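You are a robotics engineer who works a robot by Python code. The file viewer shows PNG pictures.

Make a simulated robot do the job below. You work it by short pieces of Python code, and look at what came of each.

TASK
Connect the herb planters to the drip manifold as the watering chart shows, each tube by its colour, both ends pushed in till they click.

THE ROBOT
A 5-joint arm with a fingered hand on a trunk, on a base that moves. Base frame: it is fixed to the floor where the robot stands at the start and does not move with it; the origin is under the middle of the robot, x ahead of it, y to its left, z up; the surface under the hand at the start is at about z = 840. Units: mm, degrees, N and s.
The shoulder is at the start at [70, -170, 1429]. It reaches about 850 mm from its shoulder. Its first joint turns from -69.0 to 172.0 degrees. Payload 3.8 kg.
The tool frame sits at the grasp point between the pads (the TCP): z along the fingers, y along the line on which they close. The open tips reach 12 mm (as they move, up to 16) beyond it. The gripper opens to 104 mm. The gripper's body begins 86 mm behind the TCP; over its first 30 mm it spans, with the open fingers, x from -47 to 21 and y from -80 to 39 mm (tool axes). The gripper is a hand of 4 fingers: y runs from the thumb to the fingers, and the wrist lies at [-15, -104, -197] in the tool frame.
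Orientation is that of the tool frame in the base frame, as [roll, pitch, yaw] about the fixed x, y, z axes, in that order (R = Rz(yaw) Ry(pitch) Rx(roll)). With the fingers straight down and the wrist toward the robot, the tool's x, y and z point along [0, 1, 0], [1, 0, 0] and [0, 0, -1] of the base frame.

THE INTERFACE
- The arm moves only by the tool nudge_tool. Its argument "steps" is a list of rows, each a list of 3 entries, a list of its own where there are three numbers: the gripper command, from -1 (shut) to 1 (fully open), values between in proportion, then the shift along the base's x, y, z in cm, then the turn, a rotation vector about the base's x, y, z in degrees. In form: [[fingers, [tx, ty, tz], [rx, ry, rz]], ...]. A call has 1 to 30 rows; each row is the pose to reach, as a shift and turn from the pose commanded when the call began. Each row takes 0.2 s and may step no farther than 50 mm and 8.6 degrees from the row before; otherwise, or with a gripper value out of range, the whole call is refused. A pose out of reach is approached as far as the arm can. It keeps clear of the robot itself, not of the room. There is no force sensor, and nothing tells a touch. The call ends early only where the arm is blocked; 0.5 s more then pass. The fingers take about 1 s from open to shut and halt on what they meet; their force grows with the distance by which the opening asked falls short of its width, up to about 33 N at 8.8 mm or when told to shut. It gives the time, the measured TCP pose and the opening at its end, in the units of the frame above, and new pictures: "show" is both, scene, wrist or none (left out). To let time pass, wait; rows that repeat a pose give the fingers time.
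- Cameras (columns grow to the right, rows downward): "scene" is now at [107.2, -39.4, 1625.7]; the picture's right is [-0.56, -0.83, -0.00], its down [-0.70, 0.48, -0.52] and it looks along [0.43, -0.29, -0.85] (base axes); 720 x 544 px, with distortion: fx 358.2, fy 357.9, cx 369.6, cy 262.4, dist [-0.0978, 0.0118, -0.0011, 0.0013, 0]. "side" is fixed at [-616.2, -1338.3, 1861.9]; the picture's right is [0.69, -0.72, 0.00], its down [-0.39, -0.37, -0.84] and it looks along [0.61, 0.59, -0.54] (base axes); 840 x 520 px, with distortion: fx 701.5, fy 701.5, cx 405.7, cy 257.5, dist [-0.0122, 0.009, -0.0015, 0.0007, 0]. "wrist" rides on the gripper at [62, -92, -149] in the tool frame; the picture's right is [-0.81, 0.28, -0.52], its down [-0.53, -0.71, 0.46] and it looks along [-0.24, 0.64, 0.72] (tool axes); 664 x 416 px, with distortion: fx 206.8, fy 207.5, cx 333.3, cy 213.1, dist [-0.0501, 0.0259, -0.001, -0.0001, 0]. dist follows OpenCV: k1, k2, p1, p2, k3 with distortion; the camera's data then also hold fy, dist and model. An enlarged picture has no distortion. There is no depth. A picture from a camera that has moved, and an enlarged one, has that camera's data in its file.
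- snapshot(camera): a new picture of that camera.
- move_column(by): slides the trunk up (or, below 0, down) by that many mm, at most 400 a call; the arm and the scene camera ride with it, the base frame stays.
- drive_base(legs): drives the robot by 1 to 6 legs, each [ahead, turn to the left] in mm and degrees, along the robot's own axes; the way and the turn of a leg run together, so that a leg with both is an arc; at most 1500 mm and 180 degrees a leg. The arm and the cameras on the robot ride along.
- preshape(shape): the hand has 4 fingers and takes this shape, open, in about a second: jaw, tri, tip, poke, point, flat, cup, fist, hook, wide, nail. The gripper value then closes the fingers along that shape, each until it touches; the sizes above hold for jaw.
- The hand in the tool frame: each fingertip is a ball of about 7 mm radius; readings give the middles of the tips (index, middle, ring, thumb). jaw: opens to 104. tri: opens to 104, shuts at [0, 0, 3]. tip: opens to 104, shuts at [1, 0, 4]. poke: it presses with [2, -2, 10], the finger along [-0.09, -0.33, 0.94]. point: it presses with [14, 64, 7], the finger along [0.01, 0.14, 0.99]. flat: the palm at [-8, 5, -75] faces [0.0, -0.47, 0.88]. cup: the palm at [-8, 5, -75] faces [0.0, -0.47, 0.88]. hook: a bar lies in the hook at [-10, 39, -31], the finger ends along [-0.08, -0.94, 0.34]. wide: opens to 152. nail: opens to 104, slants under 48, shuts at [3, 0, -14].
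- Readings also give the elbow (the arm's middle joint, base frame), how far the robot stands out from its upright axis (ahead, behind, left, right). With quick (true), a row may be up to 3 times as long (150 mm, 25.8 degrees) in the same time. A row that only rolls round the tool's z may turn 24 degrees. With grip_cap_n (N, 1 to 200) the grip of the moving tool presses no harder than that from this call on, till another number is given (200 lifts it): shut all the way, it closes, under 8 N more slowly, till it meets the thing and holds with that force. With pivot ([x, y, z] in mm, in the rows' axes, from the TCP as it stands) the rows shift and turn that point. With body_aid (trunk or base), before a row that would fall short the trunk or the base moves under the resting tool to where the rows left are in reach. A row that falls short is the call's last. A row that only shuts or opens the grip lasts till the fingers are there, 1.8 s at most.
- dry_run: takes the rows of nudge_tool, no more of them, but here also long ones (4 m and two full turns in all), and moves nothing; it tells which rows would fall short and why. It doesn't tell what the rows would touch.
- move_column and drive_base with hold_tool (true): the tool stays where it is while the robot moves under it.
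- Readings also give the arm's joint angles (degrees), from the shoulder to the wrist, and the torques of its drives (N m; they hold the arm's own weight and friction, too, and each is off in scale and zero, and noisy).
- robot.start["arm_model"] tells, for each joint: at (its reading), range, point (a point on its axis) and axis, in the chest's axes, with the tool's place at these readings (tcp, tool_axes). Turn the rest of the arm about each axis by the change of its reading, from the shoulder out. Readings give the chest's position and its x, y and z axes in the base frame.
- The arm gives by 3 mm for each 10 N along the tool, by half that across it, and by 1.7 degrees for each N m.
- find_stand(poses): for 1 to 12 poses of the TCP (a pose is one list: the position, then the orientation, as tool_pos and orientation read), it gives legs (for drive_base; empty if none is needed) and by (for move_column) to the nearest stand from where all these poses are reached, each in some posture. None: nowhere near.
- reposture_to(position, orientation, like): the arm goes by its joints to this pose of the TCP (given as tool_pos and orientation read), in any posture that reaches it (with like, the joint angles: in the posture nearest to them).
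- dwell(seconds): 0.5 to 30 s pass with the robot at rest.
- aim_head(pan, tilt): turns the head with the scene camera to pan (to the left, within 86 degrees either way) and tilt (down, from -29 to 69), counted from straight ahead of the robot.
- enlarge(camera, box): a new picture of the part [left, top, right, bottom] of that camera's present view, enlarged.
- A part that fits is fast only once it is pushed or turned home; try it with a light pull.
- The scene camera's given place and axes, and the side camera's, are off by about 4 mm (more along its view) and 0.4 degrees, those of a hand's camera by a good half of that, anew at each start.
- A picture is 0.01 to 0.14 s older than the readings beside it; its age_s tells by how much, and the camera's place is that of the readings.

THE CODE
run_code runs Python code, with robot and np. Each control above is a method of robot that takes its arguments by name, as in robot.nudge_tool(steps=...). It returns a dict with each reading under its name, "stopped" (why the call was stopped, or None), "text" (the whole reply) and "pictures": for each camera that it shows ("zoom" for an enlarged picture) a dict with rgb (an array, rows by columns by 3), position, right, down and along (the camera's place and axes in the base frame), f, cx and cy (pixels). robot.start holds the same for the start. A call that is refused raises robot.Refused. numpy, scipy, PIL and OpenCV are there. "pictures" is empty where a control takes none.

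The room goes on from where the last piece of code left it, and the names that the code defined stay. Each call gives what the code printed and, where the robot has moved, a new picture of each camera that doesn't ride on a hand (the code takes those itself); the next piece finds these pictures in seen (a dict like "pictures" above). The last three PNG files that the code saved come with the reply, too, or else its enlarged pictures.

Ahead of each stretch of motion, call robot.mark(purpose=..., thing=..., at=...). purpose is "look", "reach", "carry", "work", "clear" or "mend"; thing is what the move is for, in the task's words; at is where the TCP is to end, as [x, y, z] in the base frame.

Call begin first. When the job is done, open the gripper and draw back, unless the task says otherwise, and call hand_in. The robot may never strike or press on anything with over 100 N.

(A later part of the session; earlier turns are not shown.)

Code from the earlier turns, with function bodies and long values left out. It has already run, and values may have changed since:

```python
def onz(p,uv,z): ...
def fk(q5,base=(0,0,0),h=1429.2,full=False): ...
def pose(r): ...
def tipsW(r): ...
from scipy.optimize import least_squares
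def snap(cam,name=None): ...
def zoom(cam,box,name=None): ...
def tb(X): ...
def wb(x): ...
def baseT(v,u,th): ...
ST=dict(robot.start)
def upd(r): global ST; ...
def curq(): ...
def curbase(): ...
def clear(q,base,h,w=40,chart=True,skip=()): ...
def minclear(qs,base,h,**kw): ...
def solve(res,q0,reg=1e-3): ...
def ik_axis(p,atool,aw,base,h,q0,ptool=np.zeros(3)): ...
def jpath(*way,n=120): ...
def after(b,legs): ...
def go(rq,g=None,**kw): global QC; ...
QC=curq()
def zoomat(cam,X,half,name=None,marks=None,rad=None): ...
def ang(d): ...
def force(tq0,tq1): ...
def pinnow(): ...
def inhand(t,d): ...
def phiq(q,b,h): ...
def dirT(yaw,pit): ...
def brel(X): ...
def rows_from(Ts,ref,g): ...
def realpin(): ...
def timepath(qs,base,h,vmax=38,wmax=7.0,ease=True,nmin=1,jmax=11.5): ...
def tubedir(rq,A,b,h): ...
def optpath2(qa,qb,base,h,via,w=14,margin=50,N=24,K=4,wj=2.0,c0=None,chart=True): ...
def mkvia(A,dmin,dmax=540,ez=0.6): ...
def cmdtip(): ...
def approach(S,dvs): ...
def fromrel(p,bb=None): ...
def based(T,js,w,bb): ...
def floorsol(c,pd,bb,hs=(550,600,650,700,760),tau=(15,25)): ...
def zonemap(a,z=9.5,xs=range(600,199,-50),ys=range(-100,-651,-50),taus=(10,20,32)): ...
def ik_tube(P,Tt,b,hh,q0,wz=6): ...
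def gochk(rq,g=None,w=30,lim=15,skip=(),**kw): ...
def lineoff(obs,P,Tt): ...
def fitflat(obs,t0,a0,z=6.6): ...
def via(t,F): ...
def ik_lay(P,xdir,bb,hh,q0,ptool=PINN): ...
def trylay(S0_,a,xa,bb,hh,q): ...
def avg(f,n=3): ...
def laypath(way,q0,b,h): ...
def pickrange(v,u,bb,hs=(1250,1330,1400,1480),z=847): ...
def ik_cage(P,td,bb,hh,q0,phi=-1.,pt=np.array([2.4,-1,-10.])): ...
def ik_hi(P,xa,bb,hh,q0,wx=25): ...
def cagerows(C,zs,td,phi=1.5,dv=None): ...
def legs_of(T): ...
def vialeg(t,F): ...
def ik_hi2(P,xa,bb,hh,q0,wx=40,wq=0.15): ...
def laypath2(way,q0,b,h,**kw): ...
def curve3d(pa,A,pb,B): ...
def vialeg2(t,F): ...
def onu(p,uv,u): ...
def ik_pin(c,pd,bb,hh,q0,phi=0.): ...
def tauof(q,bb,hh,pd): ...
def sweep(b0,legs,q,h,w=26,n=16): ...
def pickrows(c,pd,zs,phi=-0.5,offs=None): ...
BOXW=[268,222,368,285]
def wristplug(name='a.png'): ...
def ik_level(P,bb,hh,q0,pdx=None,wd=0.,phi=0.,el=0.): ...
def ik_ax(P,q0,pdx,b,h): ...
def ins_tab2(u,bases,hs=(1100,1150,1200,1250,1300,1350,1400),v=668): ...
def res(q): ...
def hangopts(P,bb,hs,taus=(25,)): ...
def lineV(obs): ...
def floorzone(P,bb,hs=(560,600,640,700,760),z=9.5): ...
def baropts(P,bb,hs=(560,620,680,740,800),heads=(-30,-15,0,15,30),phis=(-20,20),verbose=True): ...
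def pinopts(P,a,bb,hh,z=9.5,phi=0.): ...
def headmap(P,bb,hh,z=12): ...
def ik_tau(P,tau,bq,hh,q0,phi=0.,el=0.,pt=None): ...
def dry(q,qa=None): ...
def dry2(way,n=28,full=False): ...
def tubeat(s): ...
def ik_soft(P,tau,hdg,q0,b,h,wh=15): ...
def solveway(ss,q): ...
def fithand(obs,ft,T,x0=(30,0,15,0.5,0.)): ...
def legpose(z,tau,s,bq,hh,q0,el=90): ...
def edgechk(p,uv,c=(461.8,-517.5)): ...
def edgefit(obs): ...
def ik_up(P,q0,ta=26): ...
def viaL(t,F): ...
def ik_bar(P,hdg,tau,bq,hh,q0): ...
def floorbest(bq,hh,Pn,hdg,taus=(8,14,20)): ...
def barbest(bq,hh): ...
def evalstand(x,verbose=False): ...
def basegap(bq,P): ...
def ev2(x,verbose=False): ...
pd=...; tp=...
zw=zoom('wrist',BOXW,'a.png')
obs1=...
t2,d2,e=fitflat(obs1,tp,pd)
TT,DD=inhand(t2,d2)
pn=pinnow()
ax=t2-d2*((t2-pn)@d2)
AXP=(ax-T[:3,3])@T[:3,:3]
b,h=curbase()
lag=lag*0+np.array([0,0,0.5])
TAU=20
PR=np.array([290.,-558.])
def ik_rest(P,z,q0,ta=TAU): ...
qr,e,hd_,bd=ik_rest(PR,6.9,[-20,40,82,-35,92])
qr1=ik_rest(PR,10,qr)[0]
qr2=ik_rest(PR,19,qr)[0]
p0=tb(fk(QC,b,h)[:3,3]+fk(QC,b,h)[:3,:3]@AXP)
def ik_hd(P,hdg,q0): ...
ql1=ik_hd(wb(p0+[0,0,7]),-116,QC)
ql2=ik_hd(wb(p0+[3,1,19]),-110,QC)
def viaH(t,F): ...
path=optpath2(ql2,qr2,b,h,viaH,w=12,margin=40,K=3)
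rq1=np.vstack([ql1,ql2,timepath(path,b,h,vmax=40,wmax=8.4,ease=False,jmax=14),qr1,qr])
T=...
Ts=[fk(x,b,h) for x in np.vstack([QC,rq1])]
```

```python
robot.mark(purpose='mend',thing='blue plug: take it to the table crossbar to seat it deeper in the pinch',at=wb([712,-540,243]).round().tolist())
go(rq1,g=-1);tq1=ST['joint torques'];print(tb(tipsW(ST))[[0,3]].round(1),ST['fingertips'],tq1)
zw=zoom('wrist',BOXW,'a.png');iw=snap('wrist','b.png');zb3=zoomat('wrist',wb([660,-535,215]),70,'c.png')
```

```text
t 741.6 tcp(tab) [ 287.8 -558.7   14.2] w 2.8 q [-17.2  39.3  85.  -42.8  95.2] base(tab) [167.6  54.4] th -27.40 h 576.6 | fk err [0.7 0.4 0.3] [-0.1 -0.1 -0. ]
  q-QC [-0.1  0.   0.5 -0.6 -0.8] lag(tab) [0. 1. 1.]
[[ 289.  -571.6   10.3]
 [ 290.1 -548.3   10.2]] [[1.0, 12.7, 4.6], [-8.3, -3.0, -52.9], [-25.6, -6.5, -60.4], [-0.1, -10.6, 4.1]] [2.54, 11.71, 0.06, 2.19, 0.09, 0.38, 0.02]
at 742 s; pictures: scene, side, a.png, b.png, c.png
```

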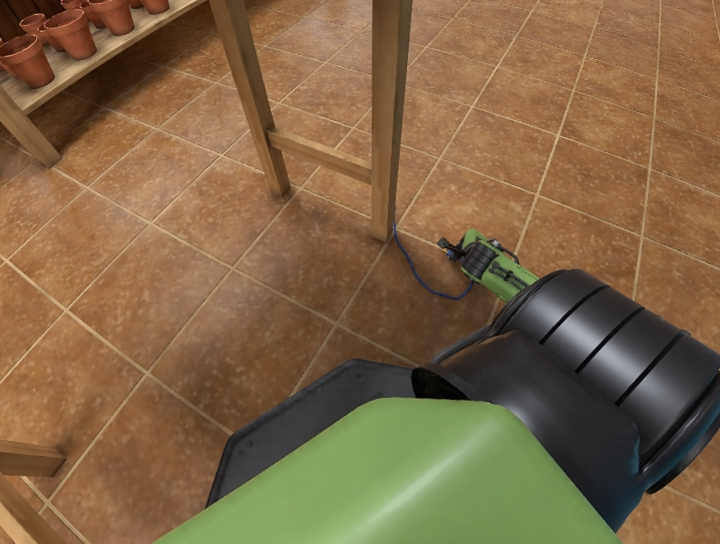

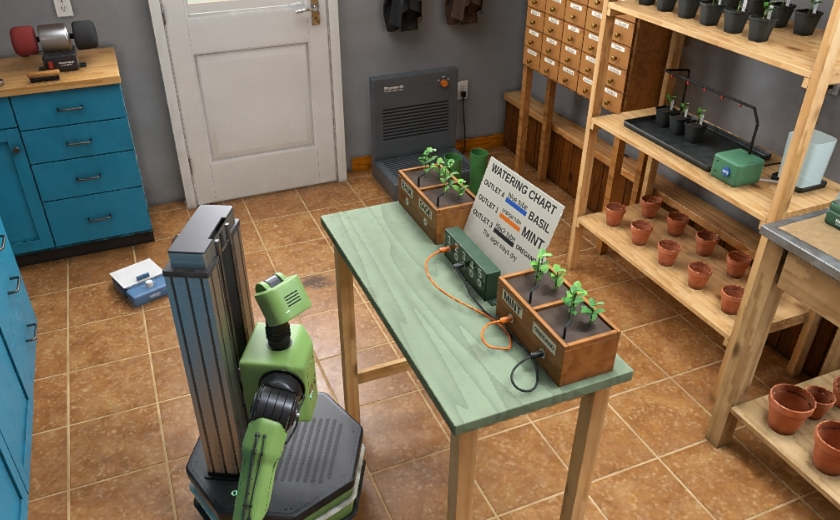

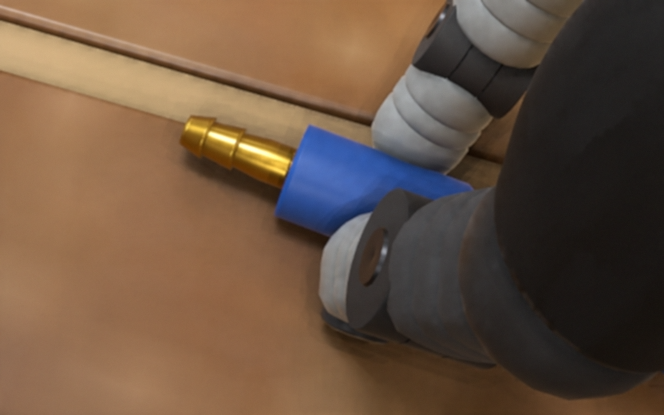

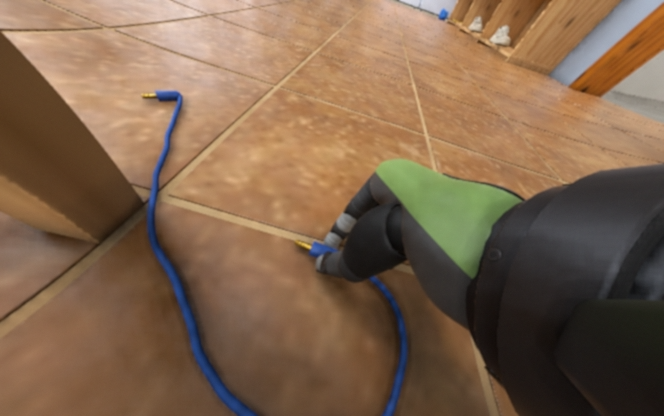

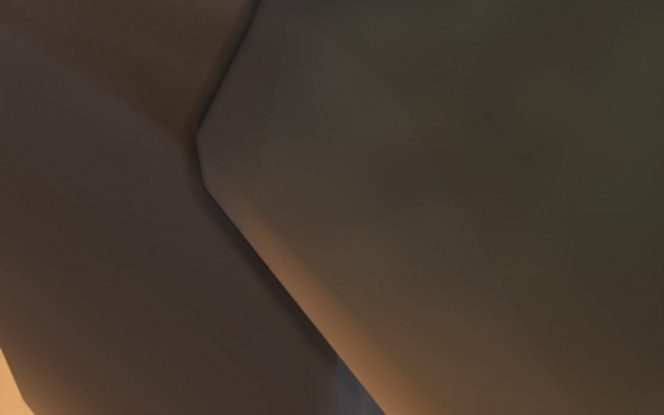

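```python
zs=zoom('scene',[375,205,505,310],'a.png')
pw=[(179,99),(175,118),(168,140),(160,165),(154,188),(151,212),(153,238),(163,260),(178,285),(188,318),(198,352),(218,386),(245,412)]
BLU=np.array([tb(onz(iw,uv,2.5))[:2] for uv in pw]);sB=np.r_[0,np.cumsum(np.linalg.norm(np.diff(BLU,axis=0),axis=1))]
for p_,s_,d_ in zip(BLU,sB,np.diff(BLU,axis=0)):print('s%.0f'%s_,p_.round(),'dir %.0f'%np.degrees(np.arctan2(d_[1],d_[0])))
print(BLU[-1].round(),[tb(onz(iw,uv,2.5))[:2].round().tolist() for uv in [(390,412),(400,378),(404,340),(399,315),(387,293),(374,279)]])
b,h=curbase()
for hh in (550,576,620,660):
  for P in BLU[6:11]:
    o=[]
    for a in (-20,-10,0,10,20):
        for q,ta,bd,x in pinopts(P,a,(167.6,54.4,-27.4),hh,z=14):
            c=clear(q,b,hh,w=14)
            if q[2]>15 and 0<ta<48 and x>0:o.append('%d: %s tau%d leg%d base%d(%d)'%(a,q.round().astype(int),ta,c['legR'][0],bd,based(*fk(q,b,hh,True),14,b)[0].argmin()))
    if o:print(hh,P.round(),' | '.join(o))
```

```text
s0 [ 546. -733.] dir 119
s51 [ 521. -688.] dir 117
s99 [ 500. -645.] dir 116
s143 [ 480. -606.] dir 118
s176 [ 464. -577.] dir 123
s206 [ 448. -552.] dir 130
s234 [ 431. -531.] dir 142
s257 [ 412. -516.] dir 146
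s282 [ 391. -502.] dir 136
s308 [ 373. -484.] dir 136
s331 [ 356. -468.] dir 147
s354 [ 336. -456.] dir 159
[ 316. -448.] [[228.0, -462.0], [221.0, -481.0], [217.0, -505.0], [221.0, -523.0], [232.0, -539.0], [244.0, -549.0]]
550 [ 431. -531.] 0: [ -6  29  82 -32  91] tau37 leg22 base-26(12) | 0: [ -4  28  84 -42  85] tau29 leg22 base-31(12) | 10: [  4  26  83 -59  61] tau9 leg16 base-24(12) | 20: [  6  25  82 -60  47] tau1 leg3 base-19(12)
550 [ 412. -516.] 10: [ -1  27  88 -60  63] tau9 leg33 base-37(12) | 20: [  2  26  87 -62  49] tau0 leg21 base-32(12)
550 [ 391. -502.] 10: [ -5  28  93 -60  65] tau9 leg54 base-31(12) | 20: [ -3  27  92 -63  51] tau0 leg41 base-36(12)
550 [ 373. -484.] 10: [-11  30  98 -59  69] tau10 leg74 base-24(12) | 20: [ -8  28  97 -63  54] tau1 leg61 base-30(12)
550 [ 356. -468.] 10: [-16  31 101 -57  74] tau12 leg93 base-15(12) | 10: [-25  37  93 -19  97] tau40 leg100 base17(12) | 20: [-13  30 101 -62  57] tau2 leg79 base-25(12)
576 [ 431. -531.] 10: [  4  25  78 -51  62] tau11 leg18 base-24(12) | 20: [  6  24  76 -54  47] tau2 leg4 base-19(12)
576 [ 412. -516.] 10: [ -1  26  83 -52  64] tau11 leg36 base-36(12) | 20: [  2  25  82 -55  49] tau2 leg22 base-32(12)
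576 [ 391. -502.] 10: [ -6  27  87 -52  67] tau12 leg57 base-31(12) | 20: [ -3  26  87 -56  51] tau2 leg43 base-37(12)
576 [ 373. -484.] 10: [-11  29  92 -50  71] tau14 leg77 base-22(12) | 20: [ -8  27  92 -56  54] tau3 leg62 base-31(12)
576 [ 356. -468.] 10: [-17  30  95 -46  76] tau18 leg97 base-12(13) | 10: [-23  33  83  -7  96] tau44 leg100 base7(13) | 20: [-13  28  96 -55  57] tau4 leg81 base-24(12)
620 [ 431. -531.] 10: [  5  23  66 -38  63] tau15 leg19 base2(12) | 20: [  8  22  65 -43  47] tau5 leg6 base8(12)
620 [ 412. -516.] 10: [  0  24  71 -39  65] tau16 leg37 base-4(12) | 20: [  3  23  71 -44  49] tau5 leg24 base-2(12)
620 [ 391. -502.] 10: [ -5  25  76 -38  68] tau17 leg58 base-4(12) | 20: [ -2  24  76 -45  52] tau5 leg45 base-6(12)
620 [ 373. -484.] 10: [-11  26  80 -35  73] tau20 leg79 base-8(13) | 20: [ -7  25  81 -44  55] tau6 leg65 base-4(12)
620 [ 356. -468.] 10: [-16  27  82 -28  78] tau25 leg99 base-7(13) | 20: [-12  26  85 -43  58] tau8 leg83 base-10(13)
660 [ 431. -531.] 10: [  9  21  52 -25  62] tau18 leg19 base42(12) | 20: [ 11  21  51 -31  47] tau7 leg8 base47(12)
660 [ 412. -516.] 10: [  3  22  58 -26  65] tau19 leg37 base32(12) | 20: [  6  21  58 -33  49] tau7 leg26 base35(12)
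660 [ 391. -502.] 10: [ -2  23  63 -25  68] tau20 leg58 base22(13) | 20: [  1  22  64 -34  51] tau8 leg47 base29(12)
660 [ 373. -484.] 10: [ -7  24  67 -22  72] tau23 leg79 base9(13) | 20: [ -4  23  70 -34  54] tau9 leg67 base17(13)
660 [ 356. -468.] 10: [-12  24  69 -16  76] tau28 leg99 base3(13) | 20: [ -9  23  74 -32  57] tau10 leg85 base9(13)
at 742 s; pictures: a.png
```

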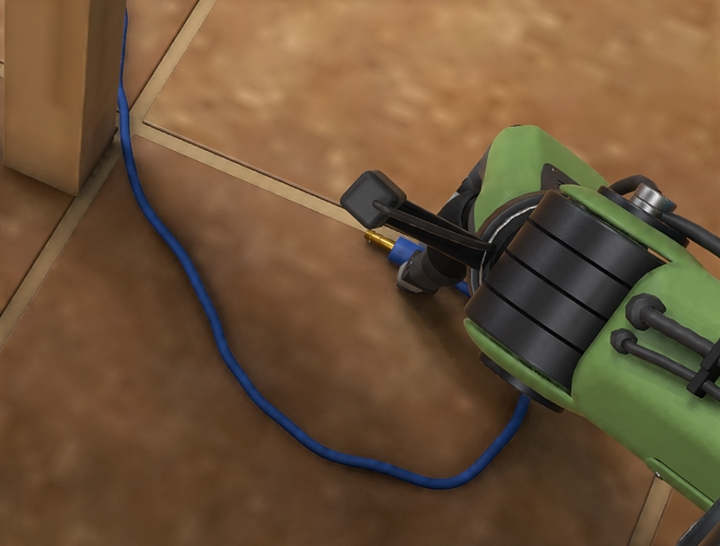

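```python
H2=h+85
def ik_hd2(P,hdg,q0,hh,phi=0.5):
    def res(q):
        T=fk(q,b,hh);return np.r_[T[:3,3]+T[:3,:3]@AXP-P,100*(T[2,1]-np.sin(np.radians(phi))),150*T[:3,1]@dirT(hdg,0)]
    return solve(res,np.array(q0,float))
for P,a in [((405,-511),10),((405,-511),7),((372,-522),7),((372,-522),4),((368,-525),6)]:
    q,e=ik_hd2(wb([*P,8]),a,[0,22,60,-25,68],H2);print(P,a,q.round(),round(e,1),'tau %.0f'%tauof(q,b,H2,dirT(a,0)),clear(q,b,H2,w=14)['legR'],based(*fk(q,b,H2,True),14,b)[0].min().round())
```

```text
(405, -511) 10 [  2.  22.  58. -23.  67.] 0.0 tau 21 (44, 7) 31.0
(405, -511) 7 [  0.  22.  56. -16.  73.] 0.0 tau 28 (46, 7) 25.0
(372, -522) 7 [ -2.  25.  59. -21.  72.] 0.0 tau 23 (78, 7) 30.0
(372, -522) 4 [-3. 25. 55. -8. 81.] 0.0 tau 33 (80, 7) 23.0
(368, -525) 6 [ -2.  25.  59. -19.  74.] 0.0 tau 24 (83, 7) 30.0
at 742 s; pictures: none, as the robot has not moved
```

```python
PR=np.array([368.,-526.])
qa=ik_hd2(wb([*PR,6.6]),7,[-2,25,59,-21,73],H2)[0];qb_=ik_hd2(wb([*PR,9.5]),7,qa,H2)[0];qc_=ik_hd2(wb([PR[0]-4,PR[1]-1,20]),6.5,qa,H2)[0]
rq2=np.vstack([timepath(jpath(QC,qc_),b,H2,vmax=32,wmax=7,ease=False),qb_,qa])
print([tb(fk(q,b,H2)[:3,3]).round().tolist() for q in rq2])
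robot.mark(purpose='mend',thing='blue plug: seat it deeper in the pinch on a loop of its own tube',at=wb([403,-511,15]).round().tolist())
upd(robot.move_column(by=85))
try:
    go(rq2,g=-1)
except Exception as ex:
    print('refused',ex);upd(robot.move_column(by=-85))
tq1=ST['joint torques'];print(tb(tipsW(ST))[[0,3]].round(1),ST['fingertips'],tq1)
zw=zoom('wrist',BOXW,'a.png');z1=zoom('wrist',[190,150,410,340],'b.png');zs=zoom('scene',[375,205,505,310],'c.png')
```

```text
[[305.0, -555.0, 77.0], [323.0, -548.0, 58.0], [342.0, -539.0, 41.0], [362.0, -528.0, 27.0], [366.0, -527.0, 16.0], [366.0, -527.0, 14.0]]
t 744.6 tcp(tab) [ 366.  -526.8   12.9] w 2.8 q [ -2.4  25.3  60.4 -22.5  70.9] base(tab) [166.9  55.7] th -27.40 h 658.6 | fk err [-0.6  2.7  0.9] [-0.1  0.   0. ]
  q-QC [-0.8  0.3  1.7 -1.  -0.7] lag(tab) [-1.2  1.3  3.2]
[[ 370.3 -539.1    9.1]
 [ 365.9 -516.2    8.9]] [[1.0, 12.7, 4.6], [-8.3, -3.0, -52.9], [-25.6, -6.5, -60.4], [-0.1, -10.6, 4.1]] [4.66, 9.53, 0.06, 2.59, 0.09, 0.67, 0.08]
at 745 s; pictures: scene, side, a.png, b.png, c.png
```

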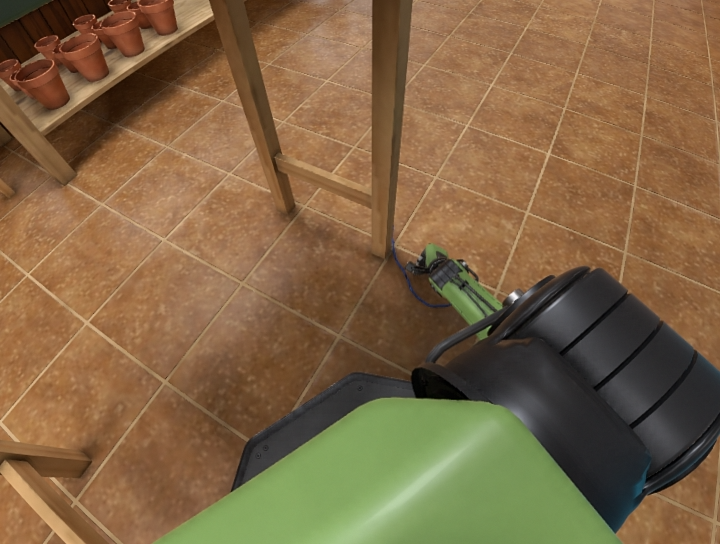

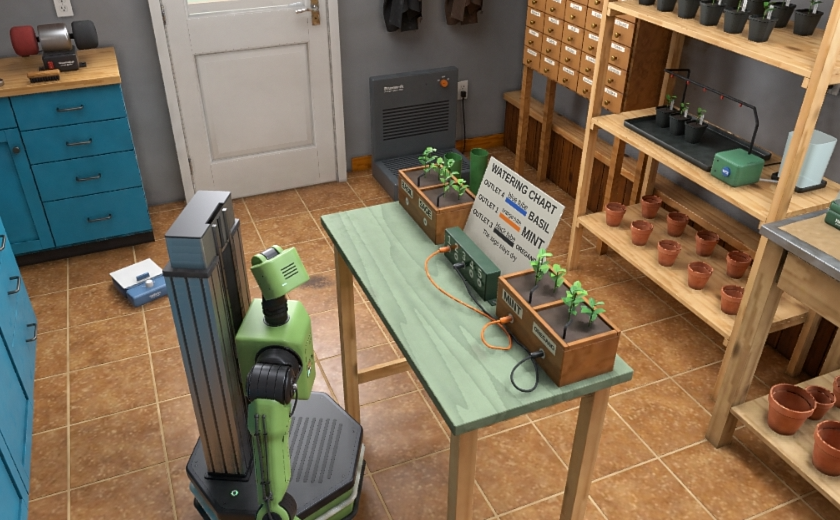

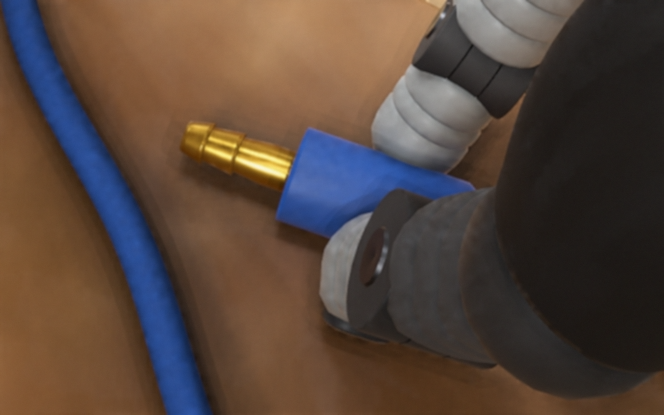

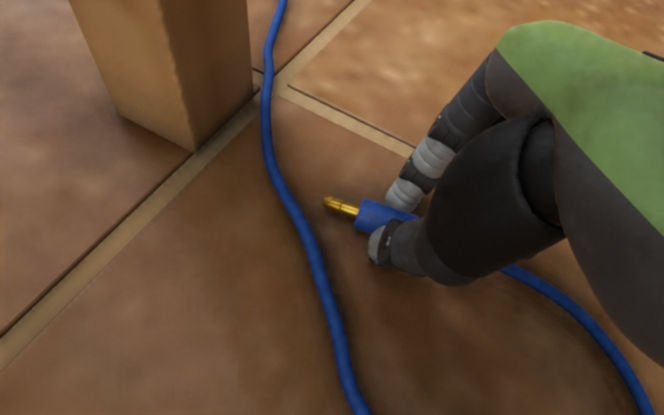

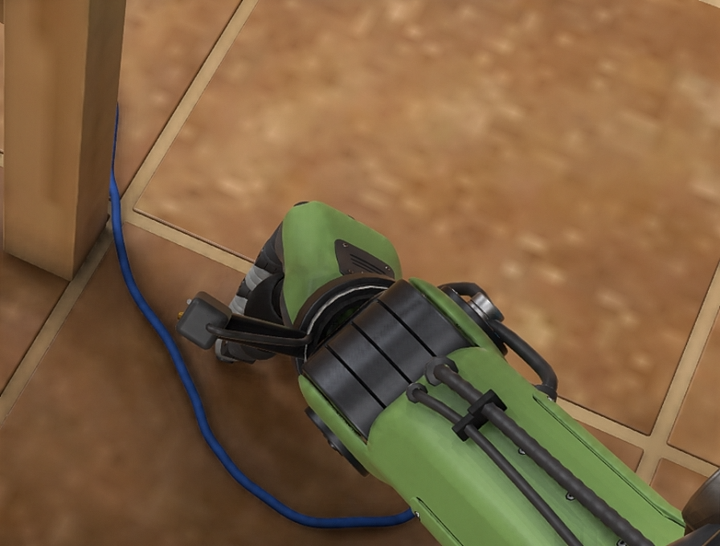

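```python
B4=np.array([tb(onz(zw,uv,2.6)) for uv in [(22,2),(45,70),(85,150),(120,215),(150,285),(170,350),(187,412)]]);
for p_,d_ in zip(B4,np.diff(B4,axis=0)):print(p_[:2].round(1),'dir %.0f'%np.degrees(np.arctan2(-d_[1],-d_[0])))
obs1=[(zw,'tip',(186,139)),(zw,'front',(293,174)),(zw,'side',(310,127)),(zw,'side',(465,181)),(zw,'side',(277,219)),(zw,'side',(328,237))]
t2,d2,e=fitflat(obs1,pinnow()+dirT(7,0)*32,dirT(7,0));print(tb(t2),ang(d2),e);TT,DD=inhand(t2,d2)
T=pose(ST);pn=pinnow();ax=t2-d2*((t2-pn)@d2);AXP=(ax-T[:3,3])@T[:3,:3];print(AXP.round(1),tb(ax))
b,h=curbase()
lag=(pose(ST)[:3,3]-fk(curq(),b,h)[:3,3])+wb([0,0.7,0.3]);print('lag',tb(lag))
for P in B4[2:6]:
  for a in (6,9):
    q,e=ik_hd2(wb([P[0]+1.5,P[1],11.6])-lag,a,QC,h);print(P[:2].round(1),a,q.round(),round(e,1),'tau %.0f'%tauof(q,b,h,dirT(a,0)),clear(q,b,h,w=14)['legR'],based(*fk(q,b,h,True),14,b)[0].min().round())
```

```text
[ 432.9 -531.2] dir -41
[ 423.3 -523. ] dir -34
[ 411.3 -514.7] dir -33
[ 401.8 -508.6] dir -37
[ 393.  -501.9] dir -43
[ 386.2 -495.6] dir -45
[ 399.4 -521.4    6.6] 9.639438679794933 0.1145754028982966
tip in tool [29.4 -1.  17.8] tau 20.7 yaw -1.8 grip behind tip 31.9 axis off pinch [-0.9 -1.   2.2]
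[-0.4  0.1  6.6] [ 368.  -526.7    6.6]
lag [ 1.6 -1.6 -0.6]
[ 411.3 -514.7] 6 [  0.  22.  57. -15.  75.] 0.0 tau 30 (40, 7) 24.0
[ 411.3 -514.7] 9 [  2.  22.  59. -23.  68.] 0.0 tau 23 (39, 7) 30.0
[ 401.8 -508.6] 6 [ -2.  23.  58. -13.  77.] 0.0 tau 32 (50, 7) 18.0
[ 401.8 -508.6] 9 [ -1.  23.  61. -22.  70.] 0.0 tau 24 (48, 7) 24.0
[ 393.  -501.9] 6 [-4. 23. 59. -9. 80.] 0.0 tau 35 (59, 7) 11.0
[ 393.  -501.9] 9 [ -3.  23.  63. -21.  71.] 0.0 tau 25 (57, 7) 18.0
[ 386.2 -495.6] 6 [-6. 23. 58. -5. 82.] 0.0 tau 38 (67, 7) 5.0
[ 386.2 -495.6] 9 [ -5.  23.  65. -20.  73.] 0.0 tau 26 (65, 7) 13.0
at 745 s; pictures: none, as the robot has not moved
```

```python
A_=np.array([408.0,-511.4]);s0=tb(ax)[:2];q=QC;rq=[]
for f_,z in [(0,10),(0.1,16),(0.45,19),(0.85,19),(1,17),(1,13),(1,10.8)]:
    q,e=ik_hd2(wb([*(s0+(A_-s0)*f_),z])-lag,7.3+2.2*f_,q,h);rq.append(q)
rq=np.array(rq);print(rq.round(1))
go(rq);tq1=ST['joint torques'];print(tb(tipsW(ST))[[0,3]].round(1),ST['fingertips'],tq1)
zw=zoom('wrist',BOXW,'a.png');z1=zoom('wrist',[230,170,410,330],'b.png');zs=zoomat('scene',wb([*A_,8]),16,'c.png')
```

```text
[[ -2.5  25.5  61.6 -24.3  71.3]
 [ -2.9  25.6  63.7 -26.2  71.1]
 [ -2.   24.6  64.2 -26.8  70. ]
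 [ -0.7  23.3  63.5 -26.2  68.6]
 [  0.   22.7  62.4 -25.4  68.1]
 [  0.5  22.4  60.9 -24.1  68. ]
 [  0.7  22.3  60.1 -23.4  67.9]]
t 746.3 tcp(tab) [ 403.3 -511.4   20.3] w 2.8 q [  0.3  22.5  61.4 -24.5  67.2] base(tab) [167.   55.5] th -27.40 h 658.5 | fk err [0.9 1.3 0.1] [-0.1 -0.1  0.1]
  q-QC [-0.4  0.2  1.3 -1.1 -0.7] lag(tab) [-0.8  0.4  2.8]
[[ 408.1 -523.5   16.5]
 [ 402.8 -500.8   16.3]] [[1.0, 12.7, 4.6], [-8.3, -3.0, -52.9], [-25.6, -6.5, -60.4], [-0.1, -10.6, 4.1]] [5.84, 8.55, -0.01, 3.18, 0.1, 0.78, 0.03]
at 746 s; pictures: scene, side, a.png, b.png, c.png
```

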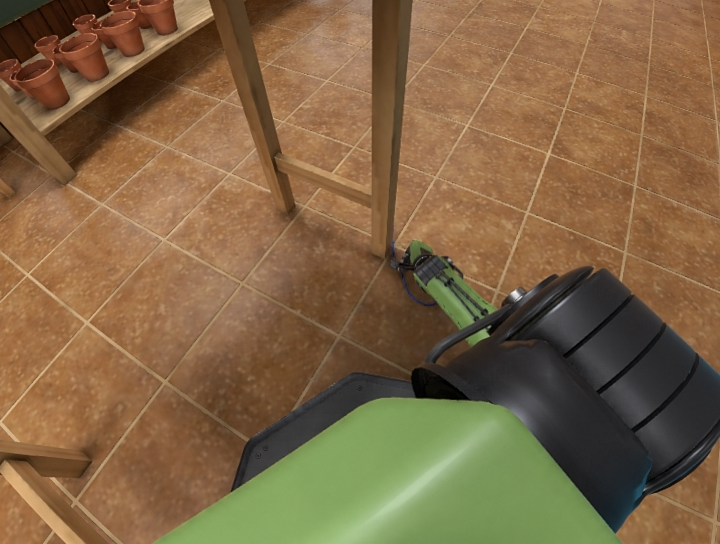

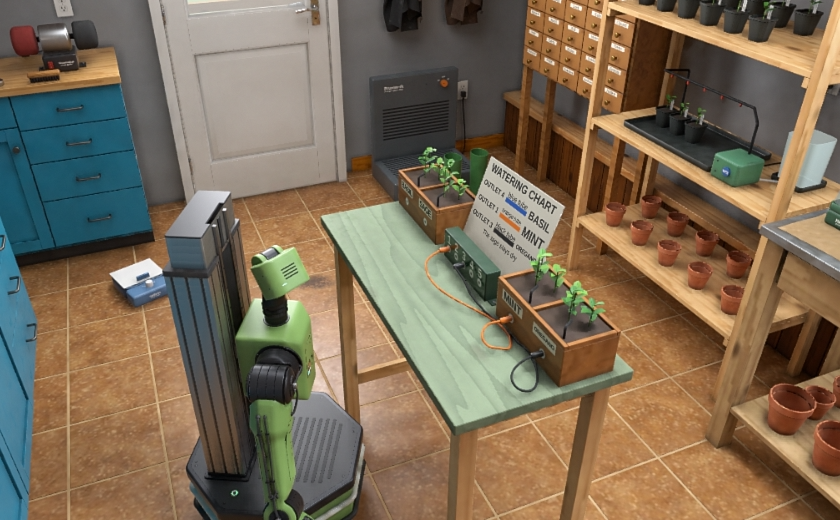

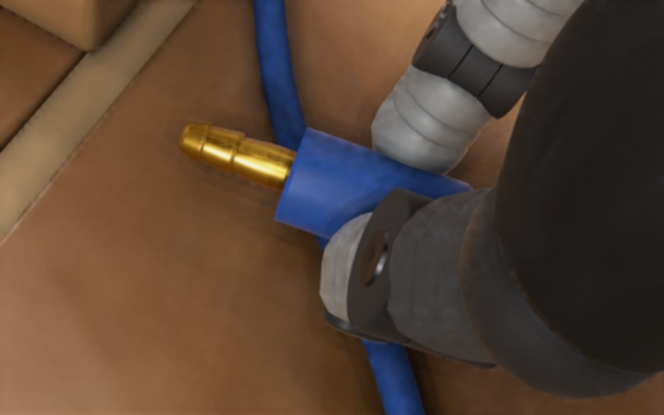

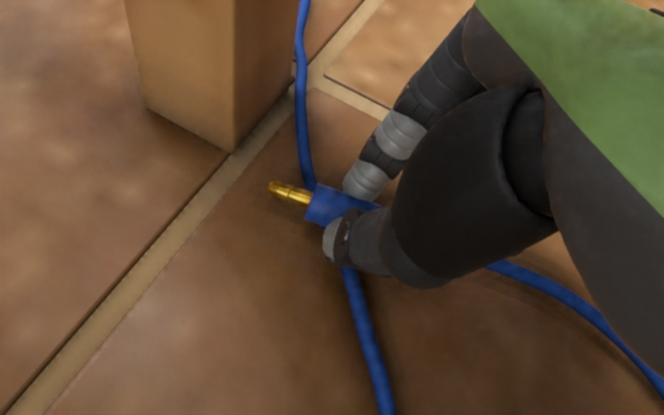

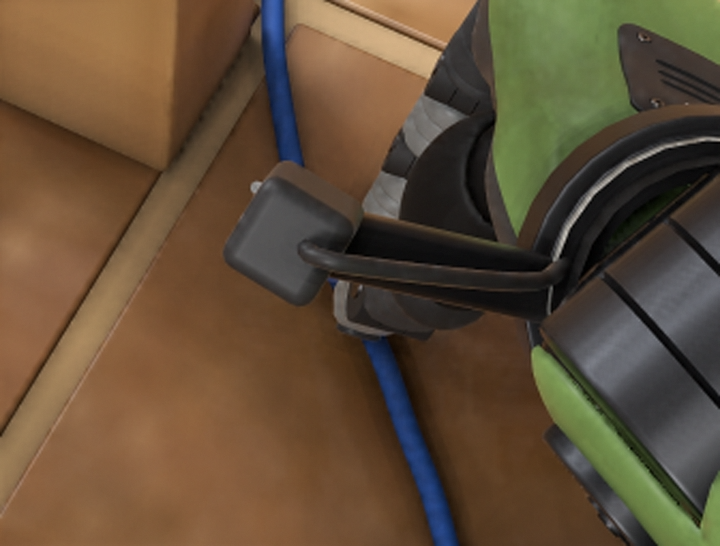

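```python
B4=np.array([tb(onz(zw,uv,2.6)) for uv in [(269,2),(275,65),(292,130),(386,350),(404,412)]]);print(B4[:,:2].round(1))
T=pose(ST);axw=T[:3,3]+T[:3,:3]@AXP;dw=T[:3,:3]@DD;print('axis pt',tb(axw).round(1),ang(dw),np.degrees(dw[2]))
a_,c_=B4[2,:2],B4[3,:2];dt=(c_-a_)/np.linalg.norm(c_-a_);nt=np.array([-dt[1],dt[0]])
print('tube ahead of pinch along plug',((a_-tb(axw)[:2])@nt)/(tb(dw)[:2]@nt),'tips off tube',[(tb(w)[:2]-a_)@nt for w in tipsW(ST)[[0,3]]])
```

```text
[[ 442.5 -539. ]
 [ 435.5 -529. ]
 [ 427.4 -520.3]
 [ 399.1 -497.1]
 [ 393.1 -490.8]]
axis pt [ 405.3 -511.2   14. ] 11.874902427563427 0.70225993464365
tube ahead of pinch along plug 8.944894953277949 tips off tube [np.float64(14.725290062098493), np.float64(0.46682006729541387)]
at 746 s; pictures: none, as the robot has not moved
```

```python
b,h=curbase();c0=fk(QC,b,h);c0=c0[:3,3]+c0[:3,:3]@AXP;q=QC;rq=[]
for dv,du,dz in [(1,1,4),(6,4.8,4.5),(7.5,6,2),(7.5,6,-1.5),(7.5,6,-3)]:
    q,e=ik_hd2(c0+wb([dv,du,dz]),9.8,q,h);rq.append(q)
go(np.array(rq));print(tb(tipsW(ST))[[0,3]].round(1),ST['fingertips'],ST['joint torques'],'F',tb(force(tq1,ST['joint torques'])).round(1))
zw=zoom('wrist',BOXW,'a.png')
```

```text
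t 747.6 tcp(tab) [ 411.6 -504.1   18.9] w 2.8 q [  0.7  21.6  60.3 -22.6  67. ] base(tab) [166.9  55.7] th -27.39 h 658.6 | fk err [-0.2  0.9 -1.6] [-0.   0.1 -0. ]
  q-QC [-0.5  0.2  1.4 -1.1 -0.9] lag(tab) [-0.6  0.8  2.8]
[[ 416.6 -516.1   15.2]
 [ 411.2 -493.4   14.9]] [[1.0, 12.7, 4.6], [-8.3, -3.0, -52.9], [-25.6, -6.5, -60.4], [-0.1, -10.6, 4.1]] [5.06, 8.06, 0.17, 2.27, 0.08, 0.36, -0.1] F [-0.2  0.5  3. ]
at 748 s; pictures: scene, side, a.png
```

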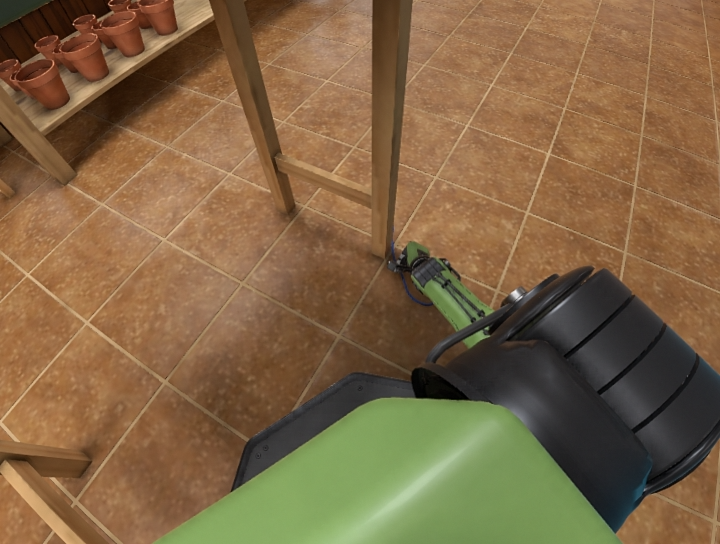

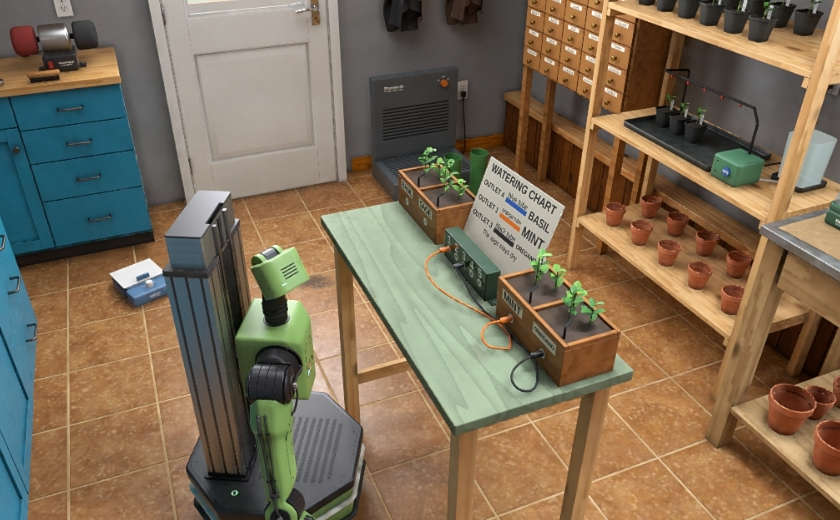

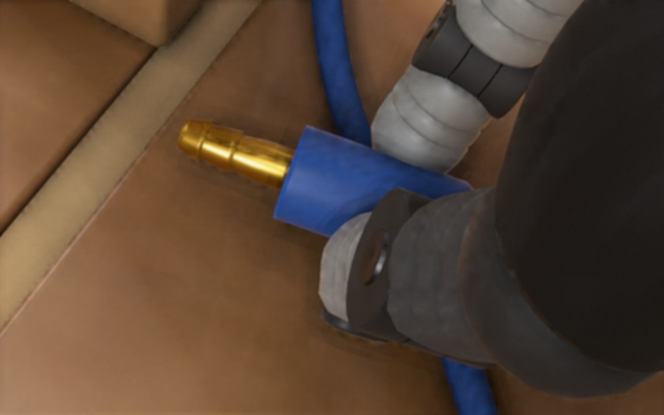

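```python
B4=np.array([tb(onz(zw,uv,2.6)) for uv in [(327,2),(335,65),(354,135),(464,370),(476,412)]]);print(B4[:,:2].round(1))
T=pose(ST);axw=T[:3,3]+T[:3,:3]@AXP;dw=T[:3,:3]@DD;print('axis pt',tb(axw).round(1),ang(dw),np.degrees(dw[2]))
a_,c_=B4[2,:2],B4[3,:2];dt=(c_-a_)/np.linalg.norm(c_-a_);nt=np.array([-dt[1],dt[0]])
print('tube ahead of pinch along plug',((a_-tb(axw)[:2])@nt)/(tb(dw)[:2]@nt),'tips off tube',[(tb(w)[:2]-a_)@nt for w in tipsW(ST)[[0,3]]])
```

```text
[[ 443.6 -538.1]
 [ 436.4 -528. ]
 [ 427.7 -518.4]
 [ 397.2 -494. ]
 [ 393.3 -489.6]]
axis pt [ 413.8 -503.8   12.7] 12.440573664742354 2.1986655938033364
tube ahead of pinch along plug -3.449014617179689 tips off tube [np.float64(5.140977322609816), np.float64(-9.158217595450349)]
at 748 s; pictures: none, as the robot has not moved
```

```python
b,h=curbase();c0=fk(QC,b,h);c0=c0[:3,3]+c0[:3,:3]@AXP;q=QC;rq=[]
for dv,dz in [(-0.5,-1.8),(-0.8,-3.4),(-0.8,-4.2),(-0.8,-5.2),(-0.8,-5.8),(-0.8,-5.8)]:
    q,e=ik_hd2(c0+wb([dv,0,dz]),9.8,q,h);rq.append(q)
go(np.array(rq[:3]));print(tb(tipsW(ST))[[0,3]].round(1),ST['fingertips'],'F',tb(force(tq1,ST['joint torques'])).round(1))
za=zoom('wrist',BOXW,'a.png')
go(np.array(rq[3:]),g=-1,grip_cap_n=1.5);print(tb(tipsW(ST))[[0,3]].round(1),ST['fingertips'],'F',tb(force(tq1,ST['joint torques'])).round(1))
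zw=zoom('wrist',BOXW,'b.png')
```

```text
t 748.6 tcp(tab) [ 412.6 -505.    16.5] w 4.2 q [  0.9  21.5  59.3 -21.1  67.2] base(tab) [166.8  56. ] th -27.39 h 658.6 | fk err [-0.   1.7 -0.7] [-0.   0.1  0. ]
  q-QC [-0.7  0.2  2.  -1.  -0.6] lag(tab) [1.1 0.4 5.4]
[[ 417.3 -517.5   13.2]
 [ 413.3 -494.9   13. ]] [[0.7, 13.1, 4.2], [-8.4, -2.8, -53.1], [-25.6, -6.5, -60.4], [1.0, -9.8, 4.1]] F [ 1.6 -0.8  5.2]
t 749.7 tcp(tab) [ 410.6 -504.2   13.3] w 4.3 q [  1.1  21.3  58.5 -20.6  67.1] base(tab) [166.9  55.9] th -27.40 h 658.6 | fk err [ 1.4  1.5 -0.6] [-0.1 -0.1 -0. ]
  q-QC [-0.7  0.1  1.8 -1.  -0.6] lag(tab) [0.6 1.6 4. ]
[[ 414.3 -517.4   10.4]
 [ 411.3 -494.1    9.8]] [[-0.1, 13.6, 3.3], [-8.5, -4.1, -50.7], [-25.2, -5.7, -59.3], [1.0, -9.8, 4.1]] F [-0.2  2.   6.6]
at 750 s; pictures: scene, side, a.png, b.png
```

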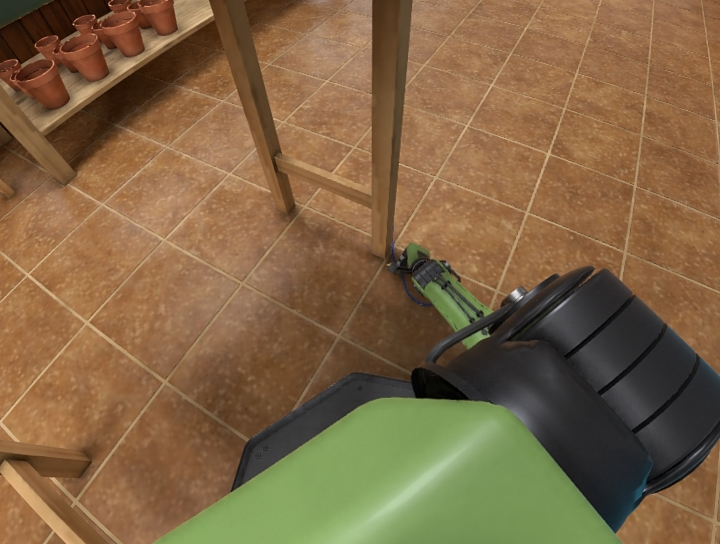

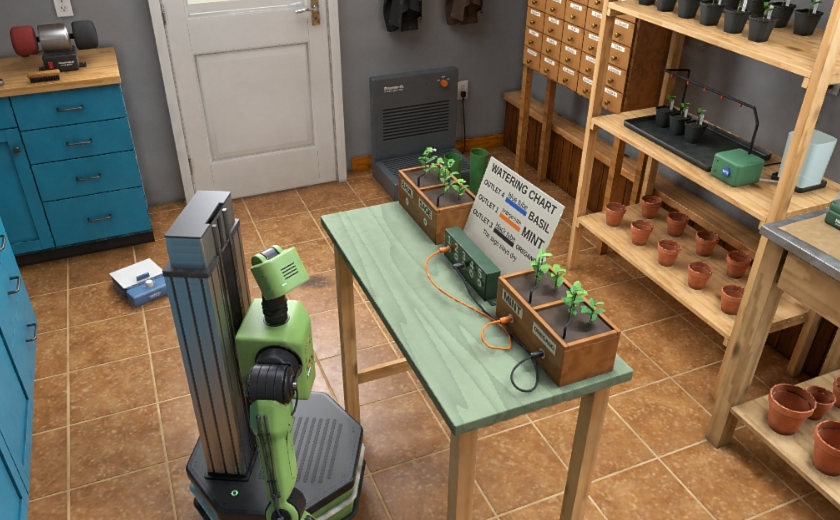

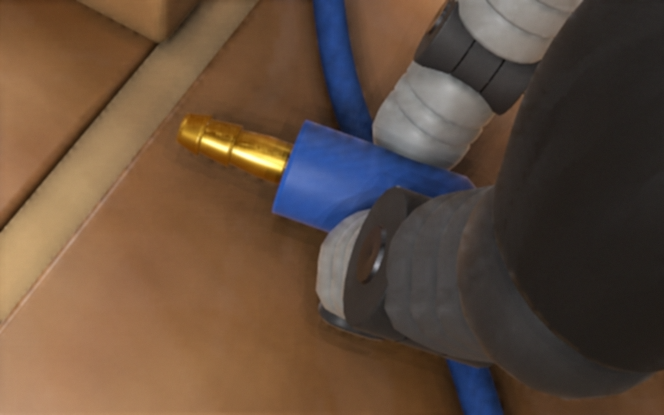

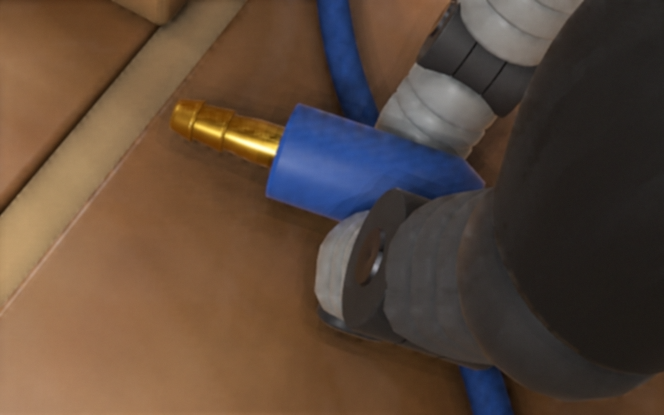

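```python
b,h=curbase();c0=fk(QC,b,h);c0=c0[:3,3]+c0[:3,:3]@AXP;q=QC;rq=[QC]
for dv,du,dz in [(0,0,3),(0,0,9),(-4,0,20),(-14,-2,36),(-28,-5,55)]:
    q,e=ik_hd2(c0+wb([dv,du,dz]),9.8,q,h);rq.append(q)
print([based(*fk(q,b,h,True),14,b)[0].min().round() for q in rq])
robot.mark(purpose='carry',thing='blue tube: first plug to outlet 4',at=wb([622,-163,884]).round().tolist())
go(np.array(rq),g=-1,grip_cap_n=9);print(tb(tipsW(ST))[[0,3]].round(1),ST['fingertips'])
zw=zoom('wrist',BOXW,'a.png');zs=zoomat('scene',pinnow()+dirT(10,0)*12,16,'b.png')
```

```text
[np.float64(24.0), np.float64(24.0), np.float64(25.0), np.float64(25.0), np.float64(29.0), np.float64(37.0)]
t 752.2 tcp(tab) [ 385.  -508.    66.5] w 2.0 q [ -5.7  26.4  78.9 -40.9  67.9] base(tab) [167.   55.5] th -27.39 h 658.5 | fk err [-0.9  1.   0.2] [ 0.  -0.  -0.1]
  q-QC [-0.3  0.1  1.  -1.  -0.6] lag(tab) [-0.   1.6  2.8]
[[ 389.4 -521.1   61.9]
 [ 384.7 -498.9   62.5]] [[0.6, 13.6, 5.1], [-8.2, -3.2, -55.7], [-25.2, -4.5, -63.5], [0.2, -9.1, 4.1]]
at 752 s; pictures: scene, side, a.png, b.png
```

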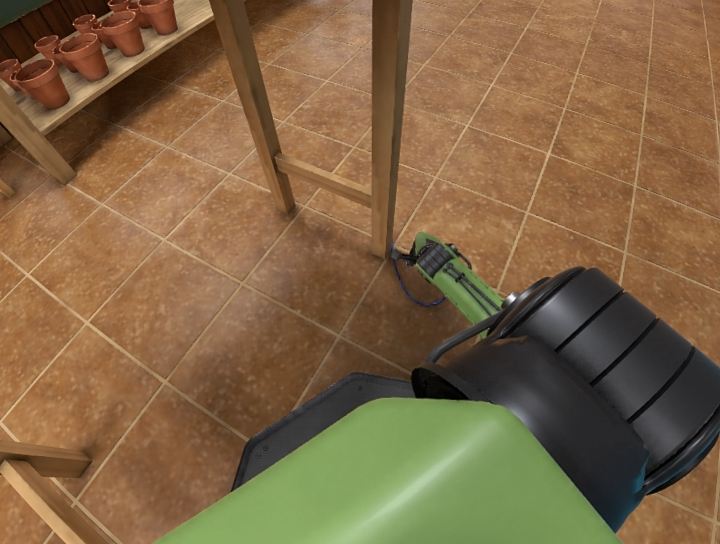

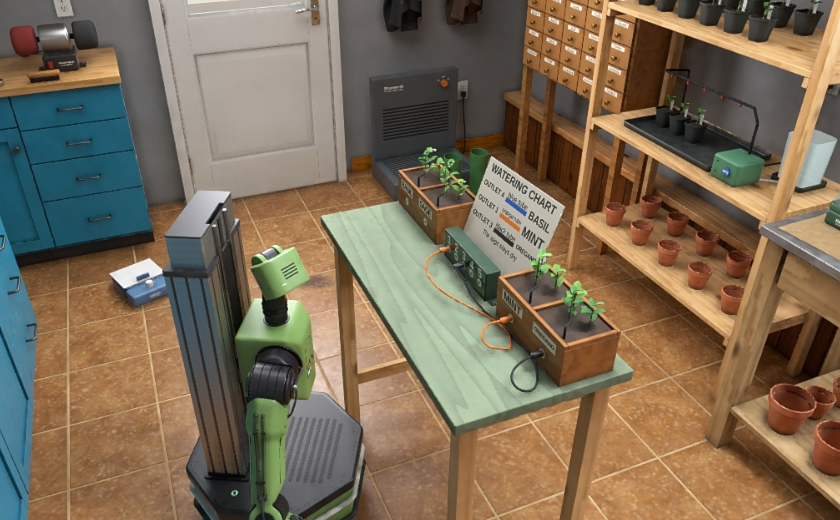

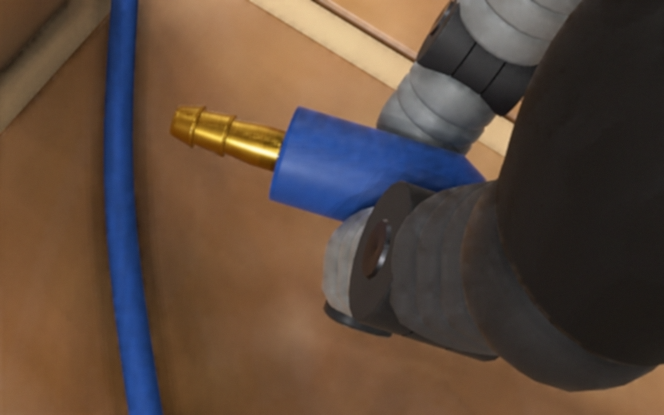

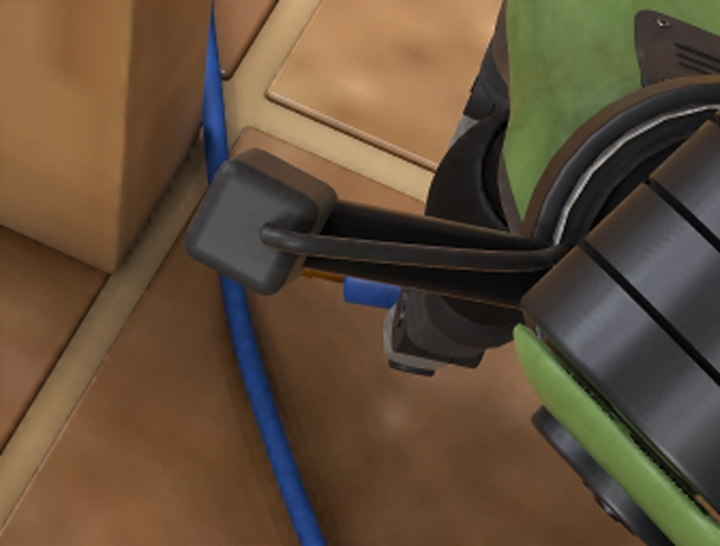

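```python
obs1=[(zw,'tip',(175,121)),(zw,'front',(286,152)),(zw,'side',(300,107)),(zw,'side',(465,154)),(zw,'side',(271,199)),(zw,'side',(340,219))]
ft=ST['fingertips'];t_,d_=fithand(obs1,ft,pose(ST),x0=(29,2,16,0.42,0.))
TT,DD=t_,d_;print(TT,DD)
b,h=curbase()
ins_tab2(-163,[(30,125,0),(0,150,10),(30,130,10),(60,110,0),(-30,200,20),(40,170,15)],hs=(1150,1250,1350))
```

```text
tau 24.5 yaw -2.4 behind tip 32.9 shallow by 0.47 rms 0.05
[30.1  0.9 18.7] [ 0.9 -0.   0.4]
(30, 125, 0)
   h1150 phi -25 q [  41   15   88 -111   97] cond 0.26  tab (25, 7) pl (6, 7)
   h1250 phi -25 q [ 33  14  81 -96  99] cond 0.26  tab (25, 7) pl (6, 7)
   h1350 phi -27 q [ 30  13  66 -78 101] cond 0.3  tab (25, 7) pl (6, 7)
(0, 150, 10)
   h1150 phi -15 q [  38   29   87 -108   99] cond 0.26  tab (28, 7) pl (6, 7)
   h1250 phi -16 q [ 30  26  80 -93 103] cond 0.26  tab (27, 7) pl (6, 7)
   h1350 phi -19 q [ 28  24  64 -76 106] cond 0.3  tab (27, 7) pl (6, 7)
(30, 130, 10)
   h1250 phi -16 q [ 25  26  89 -98 106] cond 0.23  tab (27, 7) pl (6, 7)
   h1350 phi -19 q [ 21  23  75 -81 109] cond 0.25  tab (27, 7) pl (6, 7)
(60, 110, 0)
   h1250 phi -26 q [  28   13   90 -100  101] cond 0.26  tab (25, 7) pl (6, 7)
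   h1350 phi -27 q [ 24  12  77 -82 102] cond 0.26  tab (24, 7) pl (6, 7)
(-30, 200, 20)
   h1150 phi -1 q [  30   44   83 -101  102] cond 0.26  tab (31, 10) pl (6, 7)
   h1250 phi -4 q [ 24  41  74 -87 108] cond 0.26  tab (31, 7) pl (6, 7)
   h1350 phi -8 q [ 24  36  57 -70 110] cond 0.32  tab (29, 7) pl (6, 7)
(40, 170, 15)
   h1150 phi -3 q [  24   39  101 -112  104] cond 0.23  tab (31, 7) pl (6, 7)
   h1250 phi -6 q [ 16  36  93 -97 110] cond 0.23  tab (30, 7) pl (6, 7)
   h1350 phi -11 q [ 14  32  79 -80 113] cond 0.22  tab (29, 7) pl (6, 7)
at 752 s; pictures: none, as the robot has not moved
```

```python
b,h=curbase();PINC=np.array([0.4,2.0,4.5])
def relP(bq,x,y,z):
    a=np.radians(bq[2]);return np.array([bq[0]+np.cos(a)*x-np.sin(a)*y,bq[1]+np.sin(a)*x+np.cos(a)*y,z])
qc,e=ik_axis(relP(b,260,-480,h-470),DD,dirT(-27.4+5,0),b,h,[-25,40,100,-70,110],PINC);print(qc.round(),e,tb(fk(qc,b,h)[:3,3]),phiq(qc,b,h))
path=optpath2(QC,qc,b,h,lambda t,F:np.array([2*max(0,35-based(T,js,14,b)[0].min()) for T,js in F]),w=12,margin=45,K=2)
rq=timepath(path,b,h,vmax=36,wmax=7.5);print(len(rq),[based(*fk(q,b,h,True),14,b)[0].min().round() for q in rq],minclear(rq,b,h,w=12)['legR'])
HI4=1250
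print(min(min(v[0] for v in clear(qc,b,hh,w=14).values()) for hh in np.linspace(h,HI4,25)))
bt=baseT(0,150,10);s=least_squares(lambda x:np.array(after(b,[[x[0],0],[x[1],x[2]]]))-bt,[-150,-40,37]);legs=[[round(s.x[0]),0],[round(s.x[1]),round(float(s.x[2]),1)]];print(legs,sweep(b,legs,qc,HI4,w=14))
```

```text
[-63.  81. 118. -58. 171.] 7.3558079971424855 [ 179.  -488.6  190.6] -7.5396817688989195
11 [np.float64(39.0), np.float64(51.0), np.float64(70.0), np.float64(87.0), np.float64(109.0), np.float64(120.0), np.float64(126.0), np.float64(128.0), np.float64(130.0), np.float64(130.0), np.float64(130.0)] (80, 7)
197
[[-213, 0], [22, 37.4]] ({'table': (87, 6), 'plR': (335, 6), 'plL': (413, 4), 'man': (330, 4), 'plantsR': (366, 4), 'plantsL': (442, 4), 'legR': (224, 6), 'legL': (492, 4), 'barR': (610, 7), 'barL': (784, 10), 'legR2': (491, 6), 'chart': (415, 7)}, (array([ -1., 150.]), np.float64(10.0)))
at 752 s; pictures: none, as the robot has not moved
```

```python
for qc in ([-28,36,96,-60,100],[-30,38,100,-65,110],[-34,40,100,-60,110],[-25,36,100,-75,110]):
    qc=np.array(qc,float);T=fk(qc,b,h);d_=T[:3,:3]@DD
    print(qc,tb(T[:3,3]).round(),brel(T[:3,3]).round(),'hd %.0f el %.0f'%(ang(d_),np.degrees(np.arcsin(d_[2]))),'base',[based(*fk(q,b,h,True),14,b)[0].min().round() for q in np.linspace(QC,qc,5)],'tab',min(clear(qc,b,hh,w=14)['table'][0] for hh in np.linspace(h,HI4,25)),sweep(b,legs,qc,HI4,w=14)[0]['table'])
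```

```text
[-28.  36.  96. -60. 100.] [ 210. -463.   65.] [ 276. -440.] hd -11 el -17 base [np.float64(37.0), np.float64(35.0), np.float64(46.0), np.float64(44.0), np.float64(54.0)] tab 137 (48, 4)
[-30.  38. 100. -65. 110.] [ 202. -465.   82.] [ 270. -446.] hd -19 el -15 base [np.float64(37.0), np.float64(37.0), np.float64(51.0), np.float64(50.0), np.float64(66.0)] tab 142 (48, 4)
[-34.  40. 100. -60. 110.] [ 184. -461.   78.] [ 252. -451.] hd -15 el -15 base [np.float64(37.0), np.float64(38.0), np.float64(49.0), np.float64(57.0), np.float64(60.0)] tab 164 (70, 4)
[-25.  36. 100. -75. 110.] [ 211. -469.   89.] [ 280. -445.] hd -25 el -18 base [np.float64(37.0), np.float64(38.0), np.float64(47.0), np.float64(55.0), np.float64(58.0)] tab 119 (22, 4)
at 752 s; pictures: none, as the robot has not moved
```

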